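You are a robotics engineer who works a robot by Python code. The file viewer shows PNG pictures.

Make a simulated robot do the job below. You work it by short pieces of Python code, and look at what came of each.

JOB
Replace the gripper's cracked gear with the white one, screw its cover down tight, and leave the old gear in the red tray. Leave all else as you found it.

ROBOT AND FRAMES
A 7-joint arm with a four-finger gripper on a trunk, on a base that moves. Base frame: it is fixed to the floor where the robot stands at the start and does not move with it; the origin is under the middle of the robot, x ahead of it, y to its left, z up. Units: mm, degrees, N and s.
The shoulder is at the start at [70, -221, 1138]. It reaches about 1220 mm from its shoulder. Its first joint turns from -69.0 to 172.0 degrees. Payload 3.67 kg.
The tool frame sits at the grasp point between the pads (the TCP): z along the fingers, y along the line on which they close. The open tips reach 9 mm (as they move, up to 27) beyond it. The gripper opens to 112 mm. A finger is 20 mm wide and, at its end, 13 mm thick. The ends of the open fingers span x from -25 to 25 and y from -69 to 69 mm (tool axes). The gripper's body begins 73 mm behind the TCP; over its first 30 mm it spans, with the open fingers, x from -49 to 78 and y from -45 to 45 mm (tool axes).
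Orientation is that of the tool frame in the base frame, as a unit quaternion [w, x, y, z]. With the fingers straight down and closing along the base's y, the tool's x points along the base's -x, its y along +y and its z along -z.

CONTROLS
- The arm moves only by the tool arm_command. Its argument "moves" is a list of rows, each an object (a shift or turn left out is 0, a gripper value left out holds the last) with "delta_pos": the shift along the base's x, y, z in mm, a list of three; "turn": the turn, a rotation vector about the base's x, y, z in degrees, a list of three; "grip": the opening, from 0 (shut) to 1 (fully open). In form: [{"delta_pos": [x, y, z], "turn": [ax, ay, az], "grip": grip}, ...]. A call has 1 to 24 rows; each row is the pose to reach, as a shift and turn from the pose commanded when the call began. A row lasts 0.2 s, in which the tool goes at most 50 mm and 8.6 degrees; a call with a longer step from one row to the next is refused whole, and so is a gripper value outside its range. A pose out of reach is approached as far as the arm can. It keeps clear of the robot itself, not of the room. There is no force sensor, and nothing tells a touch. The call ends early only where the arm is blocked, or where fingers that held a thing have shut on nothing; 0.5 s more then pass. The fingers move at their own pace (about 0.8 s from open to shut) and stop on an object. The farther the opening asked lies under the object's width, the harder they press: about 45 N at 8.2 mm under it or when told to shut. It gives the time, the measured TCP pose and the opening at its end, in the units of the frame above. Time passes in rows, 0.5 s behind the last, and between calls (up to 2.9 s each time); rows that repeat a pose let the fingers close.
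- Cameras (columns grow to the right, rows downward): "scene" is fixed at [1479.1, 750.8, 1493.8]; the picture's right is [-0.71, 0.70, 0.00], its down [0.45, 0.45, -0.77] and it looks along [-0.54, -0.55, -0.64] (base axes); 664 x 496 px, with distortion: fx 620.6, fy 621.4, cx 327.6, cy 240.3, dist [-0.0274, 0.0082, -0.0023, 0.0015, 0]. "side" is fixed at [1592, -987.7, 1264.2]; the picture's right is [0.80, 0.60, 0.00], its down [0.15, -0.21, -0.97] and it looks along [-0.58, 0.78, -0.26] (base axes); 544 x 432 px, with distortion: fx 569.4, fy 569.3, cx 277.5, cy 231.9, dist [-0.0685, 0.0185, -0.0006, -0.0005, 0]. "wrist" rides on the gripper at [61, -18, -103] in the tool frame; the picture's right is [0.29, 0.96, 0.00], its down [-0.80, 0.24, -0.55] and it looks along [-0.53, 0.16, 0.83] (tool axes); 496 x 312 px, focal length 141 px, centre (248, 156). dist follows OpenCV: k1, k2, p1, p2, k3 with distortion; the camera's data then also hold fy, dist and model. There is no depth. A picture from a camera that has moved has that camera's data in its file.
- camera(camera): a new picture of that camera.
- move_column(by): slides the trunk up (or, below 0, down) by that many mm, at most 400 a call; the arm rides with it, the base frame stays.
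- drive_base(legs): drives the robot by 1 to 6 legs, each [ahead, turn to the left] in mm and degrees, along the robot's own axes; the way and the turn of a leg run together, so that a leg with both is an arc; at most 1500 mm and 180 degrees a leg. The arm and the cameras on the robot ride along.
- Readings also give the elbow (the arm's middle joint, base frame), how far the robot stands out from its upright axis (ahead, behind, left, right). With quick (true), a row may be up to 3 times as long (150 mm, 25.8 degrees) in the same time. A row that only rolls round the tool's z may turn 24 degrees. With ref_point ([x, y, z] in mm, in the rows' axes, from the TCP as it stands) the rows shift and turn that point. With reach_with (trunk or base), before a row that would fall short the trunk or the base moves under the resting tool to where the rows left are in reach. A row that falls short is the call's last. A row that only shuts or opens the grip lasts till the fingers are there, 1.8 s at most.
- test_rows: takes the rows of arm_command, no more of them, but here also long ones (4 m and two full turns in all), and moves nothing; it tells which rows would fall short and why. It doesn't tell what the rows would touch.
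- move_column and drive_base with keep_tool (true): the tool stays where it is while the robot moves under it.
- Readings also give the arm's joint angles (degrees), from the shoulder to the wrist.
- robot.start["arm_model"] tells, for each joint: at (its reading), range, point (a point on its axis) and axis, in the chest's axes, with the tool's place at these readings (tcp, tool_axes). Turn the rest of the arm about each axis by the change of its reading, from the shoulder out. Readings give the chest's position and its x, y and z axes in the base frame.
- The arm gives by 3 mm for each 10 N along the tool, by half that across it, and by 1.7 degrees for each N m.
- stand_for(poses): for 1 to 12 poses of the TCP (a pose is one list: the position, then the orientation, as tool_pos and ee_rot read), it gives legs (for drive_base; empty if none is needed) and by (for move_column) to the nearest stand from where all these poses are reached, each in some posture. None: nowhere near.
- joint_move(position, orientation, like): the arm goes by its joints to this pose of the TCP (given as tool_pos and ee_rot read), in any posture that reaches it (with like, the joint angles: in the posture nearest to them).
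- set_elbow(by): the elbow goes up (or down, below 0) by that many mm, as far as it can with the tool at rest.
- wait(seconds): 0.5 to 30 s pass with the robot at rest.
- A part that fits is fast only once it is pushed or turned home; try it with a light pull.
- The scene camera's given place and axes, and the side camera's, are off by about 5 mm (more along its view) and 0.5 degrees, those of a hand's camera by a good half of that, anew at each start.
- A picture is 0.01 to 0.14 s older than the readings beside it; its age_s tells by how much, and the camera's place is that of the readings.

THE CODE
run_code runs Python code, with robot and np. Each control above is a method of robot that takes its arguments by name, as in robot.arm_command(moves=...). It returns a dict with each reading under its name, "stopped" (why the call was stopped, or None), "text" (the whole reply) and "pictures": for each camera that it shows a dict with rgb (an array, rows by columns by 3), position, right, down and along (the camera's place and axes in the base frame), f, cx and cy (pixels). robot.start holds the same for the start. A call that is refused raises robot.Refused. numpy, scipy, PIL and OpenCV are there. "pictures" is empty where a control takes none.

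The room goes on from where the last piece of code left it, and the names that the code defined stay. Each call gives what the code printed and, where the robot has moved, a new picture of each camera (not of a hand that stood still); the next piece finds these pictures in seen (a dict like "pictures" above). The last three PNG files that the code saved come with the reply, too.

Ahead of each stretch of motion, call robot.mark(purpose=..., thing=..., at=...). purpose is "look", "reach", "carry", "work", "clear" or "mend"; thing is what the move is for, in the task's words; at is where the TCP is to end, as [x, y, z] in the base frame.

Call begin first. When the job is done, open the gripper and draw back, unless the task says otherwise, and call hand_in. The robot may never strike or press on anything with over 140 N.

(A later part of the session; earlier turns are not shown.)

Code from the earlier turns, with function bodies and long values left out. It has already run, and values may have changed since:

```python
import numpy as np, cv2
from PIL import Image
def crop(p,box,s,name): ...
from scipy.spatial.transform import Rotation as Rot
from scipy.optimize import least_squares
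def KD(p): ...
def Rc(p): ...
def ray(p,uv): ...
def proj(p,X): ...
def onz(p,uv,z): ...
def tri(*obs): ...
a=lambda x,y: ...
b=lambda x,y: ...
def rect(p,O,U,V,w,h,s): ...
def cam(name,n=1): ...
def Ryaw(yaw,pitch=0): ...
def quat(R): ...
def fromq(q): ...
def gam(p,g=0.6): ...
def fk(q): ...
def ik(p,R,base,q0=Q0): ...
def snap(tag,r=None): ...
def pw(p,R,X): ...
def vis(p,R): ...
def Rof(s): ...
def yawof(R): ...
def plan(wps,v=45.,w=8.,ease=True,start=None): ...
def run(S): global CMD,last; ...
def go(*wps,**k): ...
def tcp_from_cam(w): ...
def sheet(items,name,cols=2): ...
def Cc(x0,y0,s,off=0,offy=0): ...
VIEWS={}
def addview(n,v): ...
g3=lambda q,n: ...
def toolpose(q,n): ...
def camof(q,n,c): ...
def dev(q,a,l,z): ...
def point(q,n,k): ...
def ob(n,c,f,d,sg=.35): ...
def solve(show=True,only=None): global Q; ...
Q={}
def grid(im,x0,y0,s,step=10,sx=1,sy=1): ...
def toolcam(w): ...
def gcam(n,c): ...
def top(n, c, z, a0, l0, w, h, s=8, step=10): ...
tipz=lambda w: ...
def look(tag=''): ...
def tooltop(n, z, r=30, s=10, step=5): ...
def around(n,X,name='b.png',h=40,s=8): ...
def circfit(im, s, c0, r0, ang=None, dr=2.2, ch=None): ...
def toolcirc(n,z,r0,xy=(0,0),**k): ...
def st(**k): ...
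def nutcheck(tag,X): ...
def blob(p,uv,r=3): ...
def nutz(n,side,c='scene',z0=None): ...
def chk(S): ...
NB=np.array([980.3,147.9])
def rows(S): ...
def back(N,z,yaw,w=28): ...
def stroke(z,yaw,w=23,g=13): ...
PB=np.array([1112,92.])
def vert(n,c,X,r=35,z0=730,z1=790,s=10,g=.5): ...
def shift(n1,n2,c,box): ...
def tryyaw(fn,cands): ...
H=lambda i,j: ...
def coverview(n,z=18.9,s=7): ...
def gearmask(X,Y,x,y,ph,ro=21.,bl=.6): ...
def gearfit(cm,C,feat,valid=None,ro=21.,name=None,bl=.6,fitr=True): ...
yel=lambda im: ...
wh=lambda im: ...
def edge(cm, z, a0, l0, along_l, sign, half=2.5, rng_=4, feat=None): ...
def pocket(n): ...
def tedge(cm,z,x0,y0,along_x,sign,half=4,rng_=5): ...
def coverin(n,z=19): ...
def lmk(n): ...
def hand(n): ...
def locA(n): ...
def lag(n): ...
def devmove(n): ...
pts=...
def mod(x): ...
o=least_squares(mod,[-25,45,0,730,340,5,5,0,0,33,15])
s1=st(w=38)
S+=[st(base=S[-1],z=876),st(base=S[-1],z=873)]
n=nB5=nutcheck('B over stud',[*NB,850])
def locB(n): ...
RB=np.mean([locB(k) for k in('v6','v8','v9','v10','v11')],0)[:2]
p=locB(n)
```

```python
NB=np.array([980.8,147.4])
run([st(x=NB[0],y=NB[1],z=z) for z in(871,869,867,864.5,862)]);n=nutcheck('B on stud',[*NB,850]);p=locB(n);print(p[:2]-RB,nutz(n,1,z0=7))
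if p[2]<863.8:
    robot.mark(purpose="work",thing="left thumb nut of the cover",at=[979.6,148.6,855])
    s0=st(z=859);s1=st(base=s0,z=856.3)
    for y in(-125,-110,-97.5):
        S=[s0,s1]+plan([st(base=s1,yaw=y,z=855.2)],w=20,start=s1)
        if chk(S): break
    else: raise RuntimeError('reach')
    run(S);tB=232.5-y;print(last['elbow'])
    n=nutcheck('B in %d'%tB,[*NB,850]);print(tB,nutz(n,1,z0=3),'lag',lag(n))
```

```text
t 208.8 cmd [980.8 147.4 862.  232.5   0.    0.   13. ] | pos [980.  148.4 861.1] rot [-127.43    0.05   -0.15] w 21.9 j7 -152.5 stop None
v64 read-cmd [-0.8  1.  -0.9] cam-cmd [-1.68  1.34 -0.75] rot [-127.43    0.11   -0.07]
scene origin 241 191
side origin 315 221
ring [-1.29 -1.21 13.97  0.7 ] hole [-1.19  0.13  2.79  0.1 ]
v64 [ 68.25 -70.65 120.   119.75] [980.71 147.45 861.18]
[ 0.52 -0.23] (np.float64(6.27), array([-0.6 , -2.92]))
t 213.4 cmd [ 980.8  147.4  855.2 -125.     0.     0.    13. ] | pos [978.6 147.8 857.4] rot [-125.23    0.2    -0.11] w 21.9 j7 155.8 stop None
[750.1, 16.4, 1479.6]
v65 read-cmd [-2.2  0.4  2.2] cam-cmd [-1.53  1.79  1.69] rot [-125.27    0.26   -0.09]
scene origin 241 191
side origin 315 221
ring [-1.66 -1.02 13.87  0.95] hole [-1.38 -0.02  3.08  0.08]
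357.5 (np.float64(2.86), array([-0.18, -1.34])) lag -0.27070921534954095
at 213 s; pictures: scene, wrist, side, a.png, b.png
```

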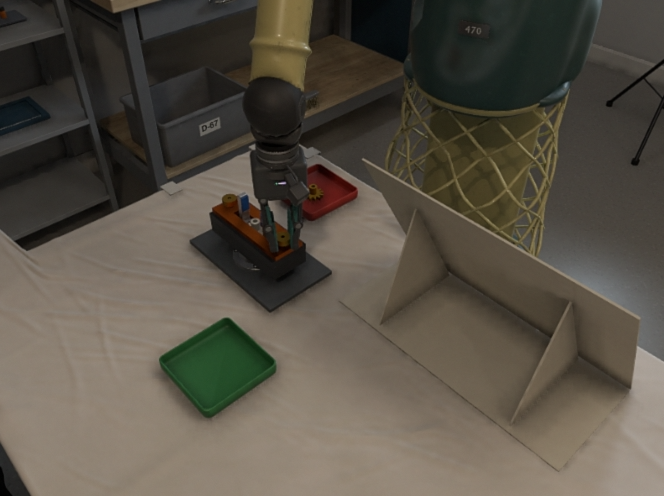

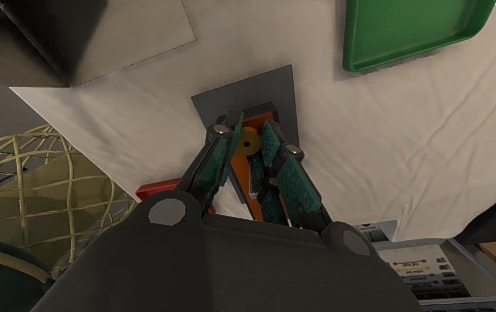

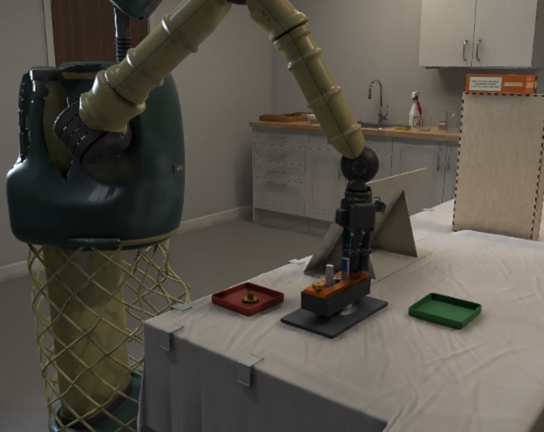

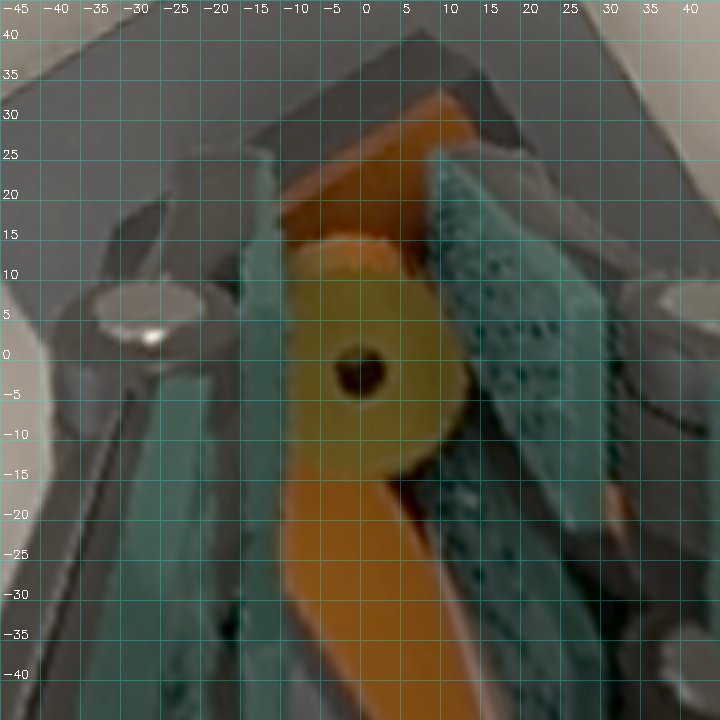

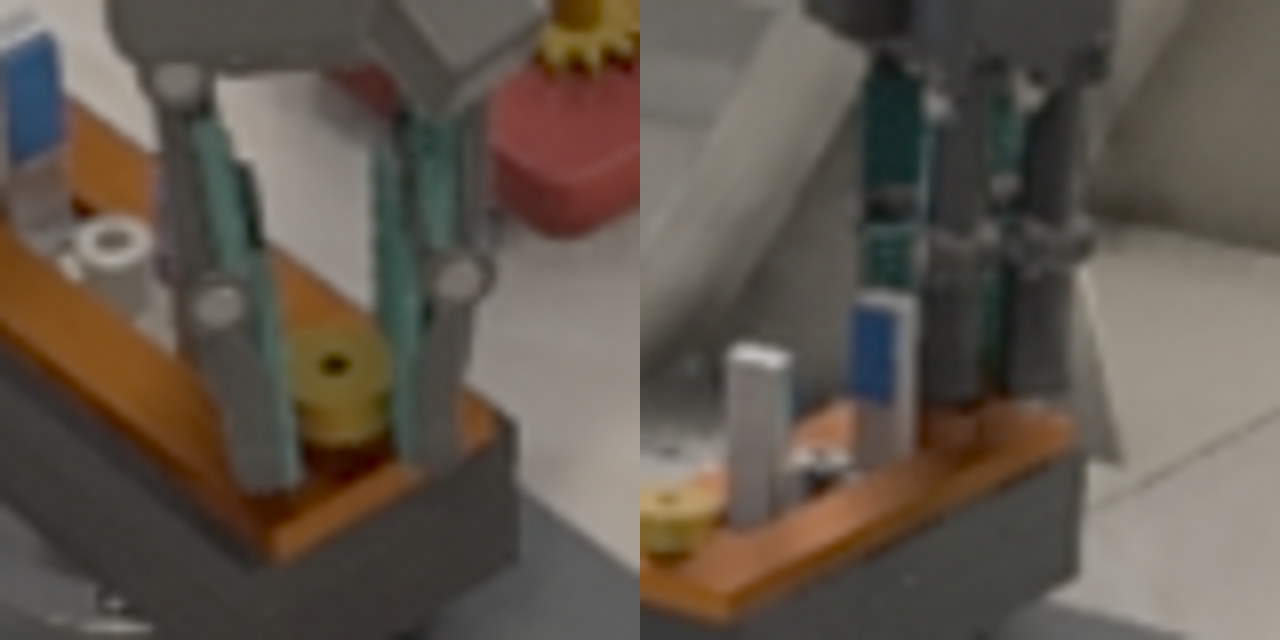

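```python
NB=np.array([980.7,147.7])
for k in range(3):
    z=max(854.5+4-tB/360,855.2)
    y0=tryyaw(lambda y:back(NB,z,y,28),[239,232.5,220])
    if k<2: y1=tryyaw(lambda y:stroke(z-1.5,y),[-145,-135,-125])
    else:
        def fin(y):
            s1=st(w=0);S=[s1]+plan([st(base=s1,yaw=y+84,z=z-1.2)],w=23,start=s1);S+=plan([st(base=S[-1],yaw=y)],w=12,start=S[-1],ease=False)
            assert chk(S);run(S)
        y1=tryyaw(fin,[-145,-135,-125])
    tB+=y0-y1;n=nutcheck('B in %d'%tB,[*NB,850]);print(tB,nutz(n,1,z0=max(0,4-tB/360)),'lag',lag(n),devmove(n),last['elbow'])
    if lag(n)>.6: break
```

```text
t 217.6 cmd [980.7  147.7  857.51 239.     0.     0.    28.  ] | pos [979.5 149.5 858.7] rot [-120.82   -0.04    0.16] w 27.8 j7 -159.0 stop None
t 222.2 cmd [ 980.7   147.7   856.01 -145.      0.      0.     13.  ] | pos [979.4 148.4 856.6] rot [-145.09    0.07    0.22] w 22.1 j7 165.2 stop None
v66 read-cmd [-1.3   0.7   0.59] cam-cmd [-1.32  1.18  1.09] rot [-145.1     0.11    0.17]
scene origin 241 191
side origin 315 221
ring [-1.21 -0.35 13.34  0.51] hole [-1.19 -0.07  3.05  0.1 ]
741.5 (np.float64(1.83), array([-0.57, -0.83])) lag -0.09983506148594756 (array([-0.15, -0.11]), array([-0.13,  0.15])) [731.1, 52.6, 1480.8]
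t 226.7 cmd [980.7  147.7  856.44 239.     0.     0.    28.  ] | pos [979.9 149.1 857.1] rot [-121.08   -0.01   -0.26] w 27.5 j7 -158.9 stop None
t 231.1 cmd [ 980.7   147.7   854.94 -145.      0.      0.     13.  ] | pos [979.  149.2 856.2] rot [-144.98   -0.04    0.25] w 22.5 j7 166.7 stop None
v67 read-cmd [-1.7   1.5   1.26] cam-cmd [-0.78  2.47  1.13] rot [-145.     -0.02    0.26]
scene origin 241 191
side origin 315 221
ring [-1.38 -1.19 13.77  0.63] hole [-0.71 -0.29  3.49  0.26]
1125.5 (np.float64(0.83), array([-0.4 , -0.37])) lag -0.004644193024688548 (array([-0.14, -0.11]), array([-0.14,  0.13])) [736.0, 43.0, 1481.4]
t 235.8 cmd [980.7  147.7  855.37 239.     0.     0.    28.  ] | pos [978.2 148.8 855.7] rot [-120.67   -0.26    0.01] w 27.9 j7 -158.9 stop None
t 241.1 cmd [ 980.7   147.7   854.17 -145.      0.      0.      0.  ] | pos [979.4 148.3 855.8] rot [-144.11    0.     -0.  ] w 22.6 j7 159.7 stop None
v68 read-cmd [-1.3   0.6   1.63] cam-cmd [-2.13  1.84  0.58] rot [-144.24    0.04    0.06]
scene origin 241 191
side origin 315 221
ring [-1.13 -0.05 13.31  0.23] hole [-0.63 -0.28  3.39  0.25]
1509.5 (np.float64(0.09), array([-0.23, -0.03])) lag 0.7648751592263636 (array([-0.15, -0.1 ]), array([-0.14,  0.14])) [722.1, 67.6, 1477.1]
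at 241 s; pictures: scene, wrist, side, a.png, b.png
```

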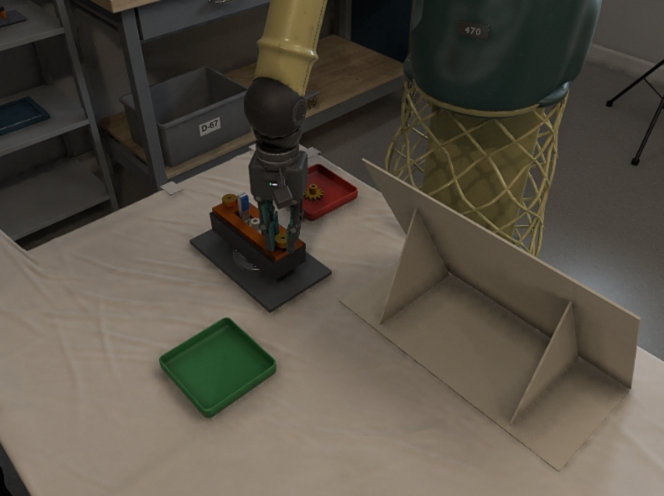

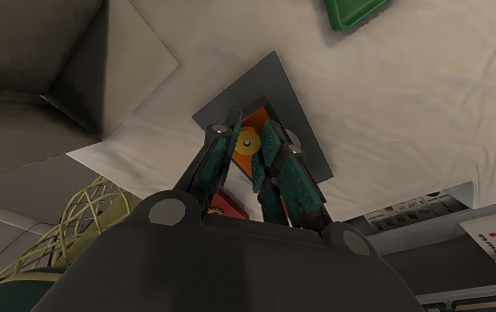

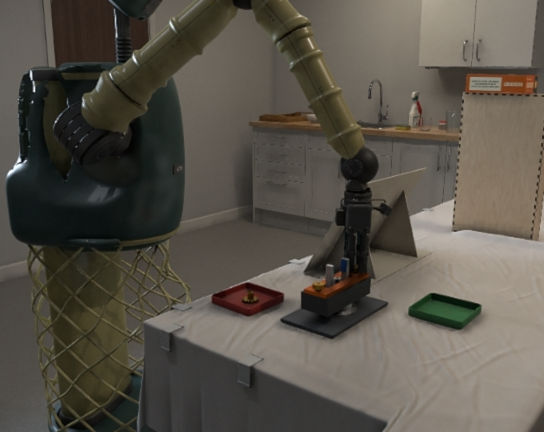

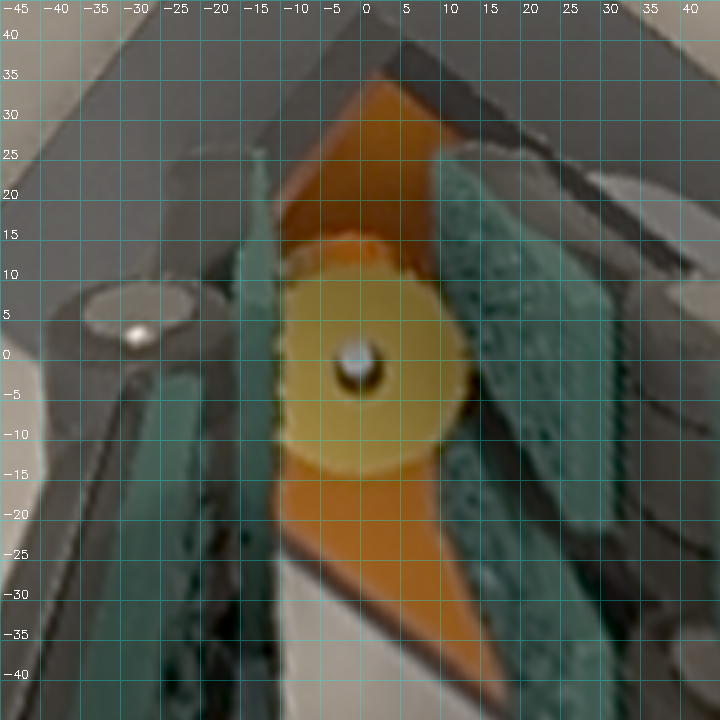

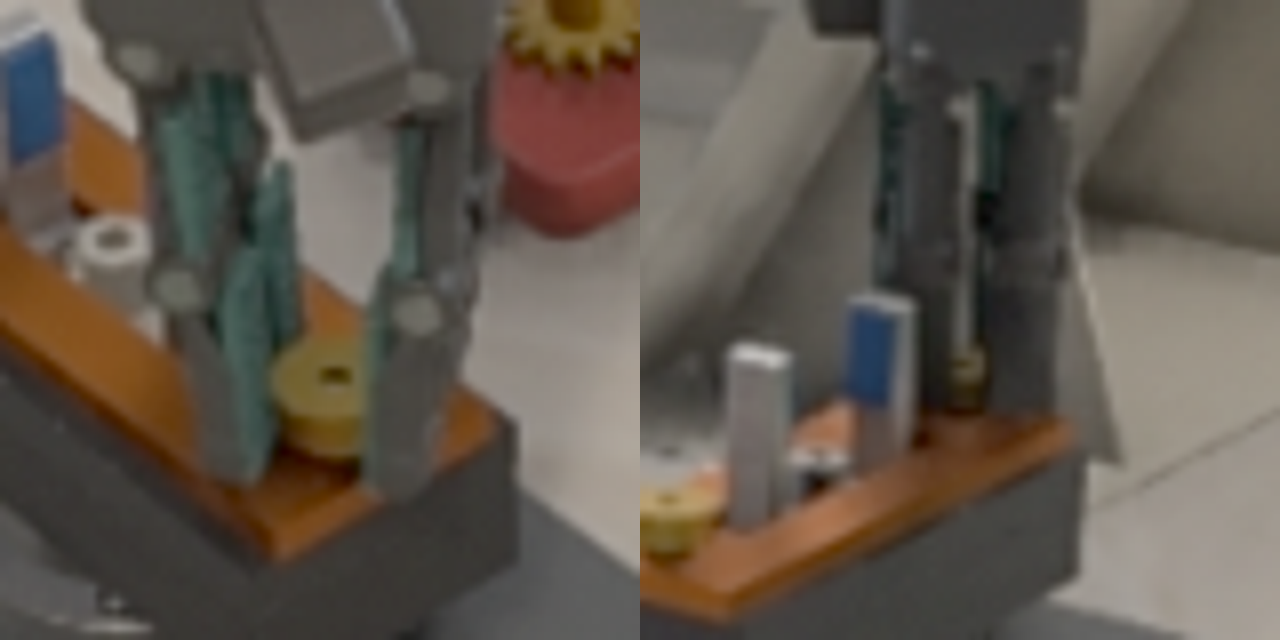

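```python
robot.mark(purpose="clear",thing="left thumb nut of the cover",at=[945,10,985])
s1=st(w=28)
S=[s1,st(base=s1,z=864),st(base=s1,z=882),st(base=s1,z=903)]
S+=plan([st(x=975,y=125,z=950,yaw=-130,w=60),st(x=945,y=10,z=985,yaw=-100,w=112)],v=32,w=8,start=S[-1],ease=False)
assert chk(S);run(S);n=look('final');addview(n,VIEWS[n])
print('nut heights vs start',nutz(n,-1),nutz(n,1),nutz(n,-1,'side'),nutz(n,1,'side'))
for nm,b in dict(plate=(262,285,300,316),green=(155,345,190,390),red=(335,175,362,205),board=(540,440,580,475)).items(): print(nm,shift('v0',n,'scene',b))
sheet([(VIEWS[k]['scene'],(195,160,365,290),4) for k in('v0',n)]+[(VIEWS[k]['side'],(290,250,375,322),8) for k in('v0',n)],'a.png')
Image.fromarray(np.vstack([top(n,'wrist',Q['zc'],-45,-100,200,90,7),top(n,'wrist',Q['zj'],-45,-100,200,70,7)])).save('b.png')
```

```text
t 244.0 cmd [ 945.   10.  985. -100.    0.    0.  112.] | pos [944.7  10.1 985.3] rot [-99.98  -0.19   0.31] w 111.7 j7 124.1 stop None
v69 read-cmd [-0.3  0.1  0.3] cam-cmd [0.3  0.95 1.08] rot [-99.92  -0.24   0.27]
Traceback (most recent call last):
  File "code73", line 7, in <module>
    print('nut heights vs start',nutz(n,-1),nutz(n,1),nutz(n,-1,'side'),nutz(n,1,'side'))
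                                                      ~~~~^^^^^^^^^^^^^
  File "code20", line 8, in nutz
    b=blob(VIEWS[n][c],ref+d*(z0 or 0));return ((b-ref)@d/(d@d)).round(2),(b-ref).round(2)
  File "code20", line 5, in blob
    i=np.unravel_index(g.argmin(),g.shape);return least_squares(f,[X[i],Y[i],1.2,.9,g.max(),np.ptp(g),0,0]).x[:2]
                       ~~~~~~~~^^
ValueError: attempt to get argmin of an empty sequence
at 244 s; pictures: scene, wrist, side
```

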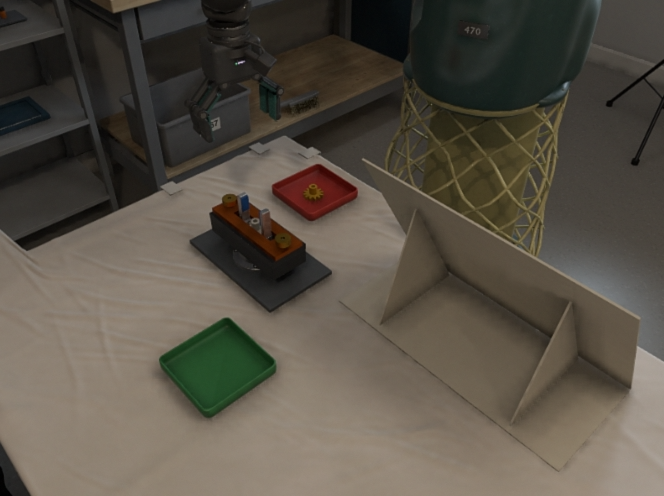

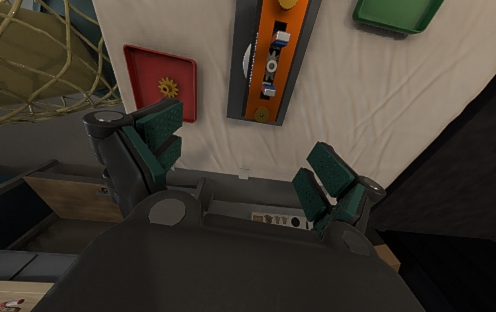

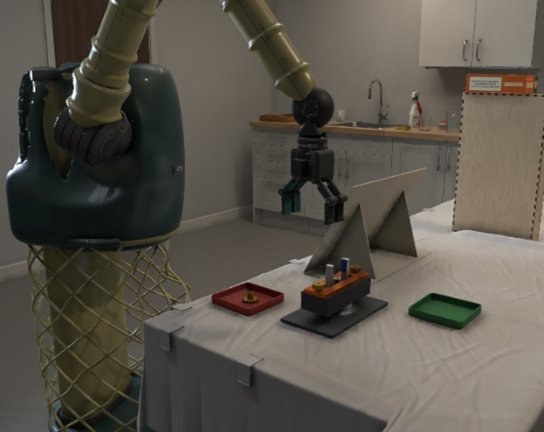

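```python
print('nut heights vs start',nutz(n,-1),nutz(n,1))
for nm,b in dict(nutA=(311,280,324,293),nutB=(351,262,363,274),jawA=(324,261,336,278),jawB=(340,255,351,264)).items(): print('side',nm,shift('v0',n,'side',b))
for nm,b in dict(plate=(262,285,300,316),green=(155,345,190,390),red=(335,175,362,205),board=(540,440,580,475),jawA=(237,190,251,204),jawB=(259,206,274,216)).items(): print(nm,shift('v0',n,'scene',b))
sheet([(VIEWS[k]['scene'],(195,160,365,290),4) for k in('v0',n)]+[(VIEWS[k]['side'],(290,250,375,322),8) for k in('v0',n)],'a.png')
Image.fromarray(np.vstack([top(n,'wrist',Q['zc'],-45,-100,200,90,7),top(n,'wrist',Q['zj'],-45,-100,200,70,7)])).save('b.png')
```

```text
nut heights vs start (np.float64(0.16), array([ 0.07, -0.08])) (np.float64(0.04), array([ 0.15, -0.03]))
side nutA [-0.08 -0.02]
side nutB [0.1  0.03]
side jawA [ 0.22 -0.21]
side jawB [-0.53  0.34]
plate [ 0.12 -0.14]
green [ 0.05 -0.07]
red [ 0.02 -0.09]
board [-0.01 -0.01]
jawA [0.59 0.19]
jawB [-1.23 -0.74]
at 244 s; pictures: a.png, b.png
```

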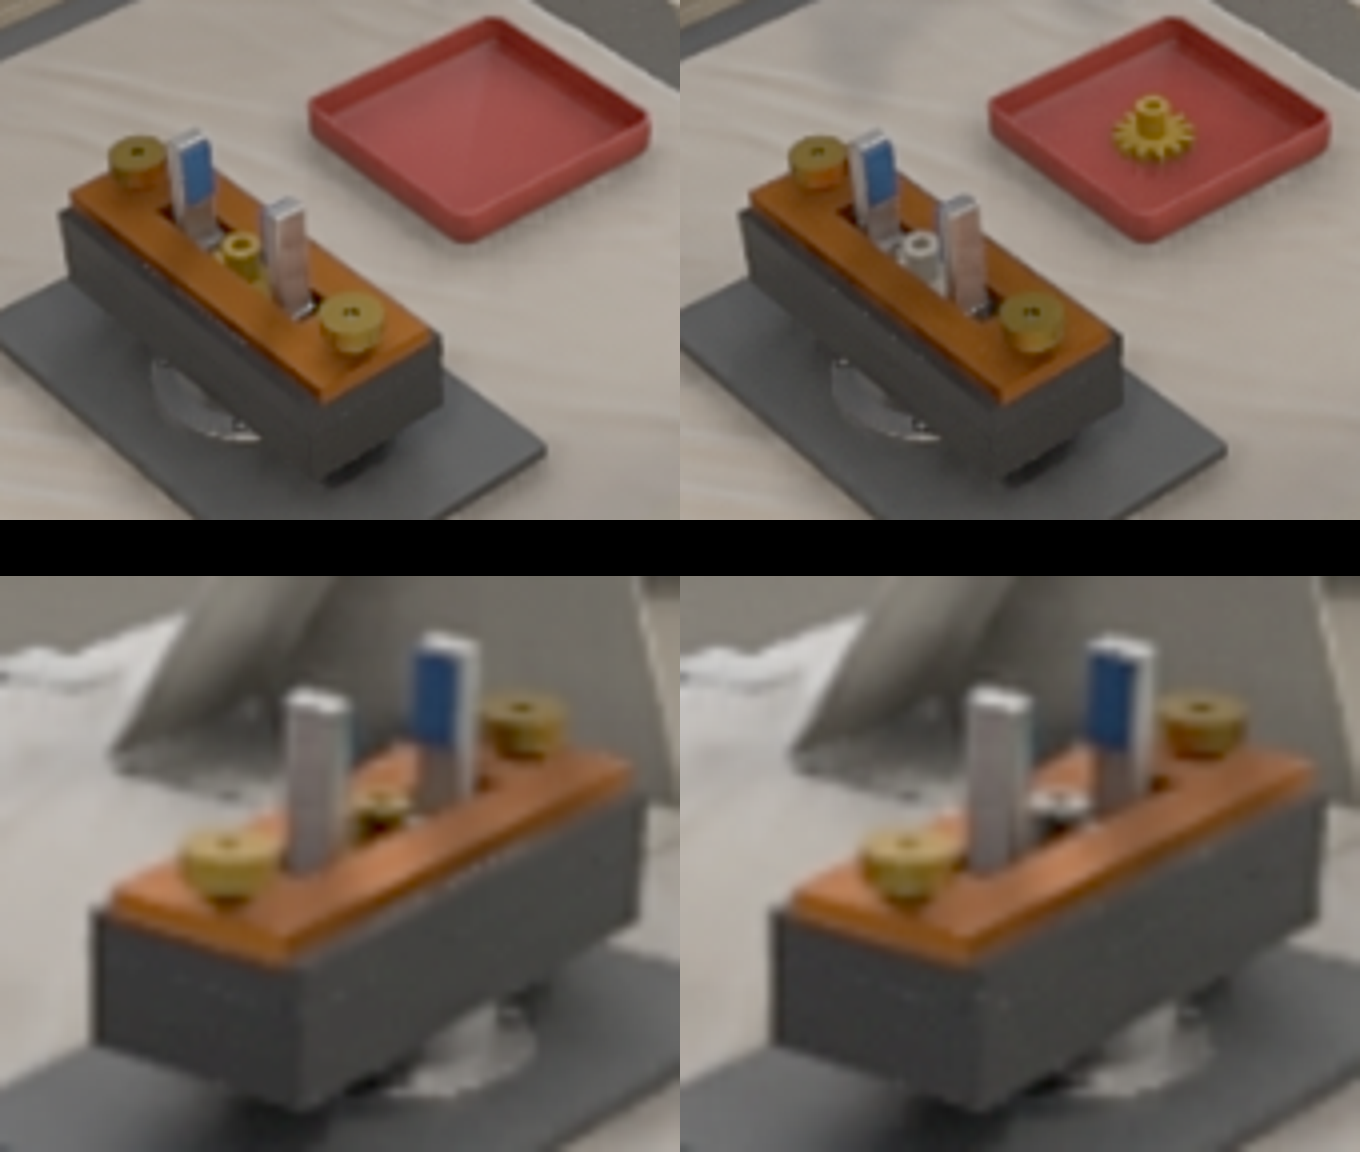

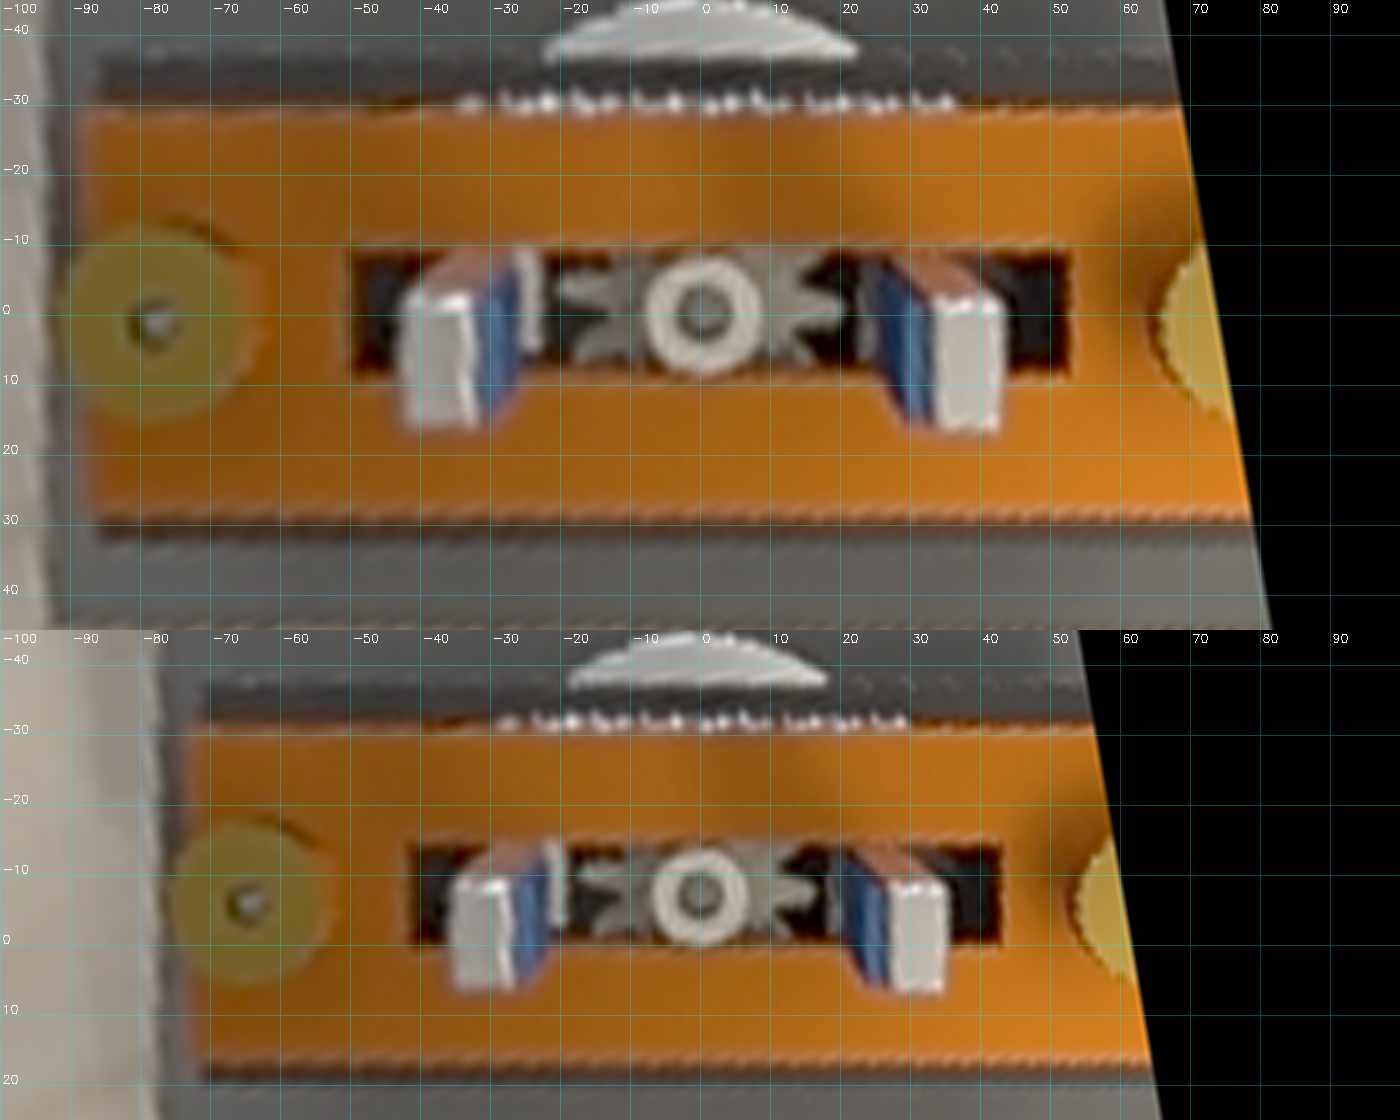

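Request:
hand_in()

```text
Handed in.
```

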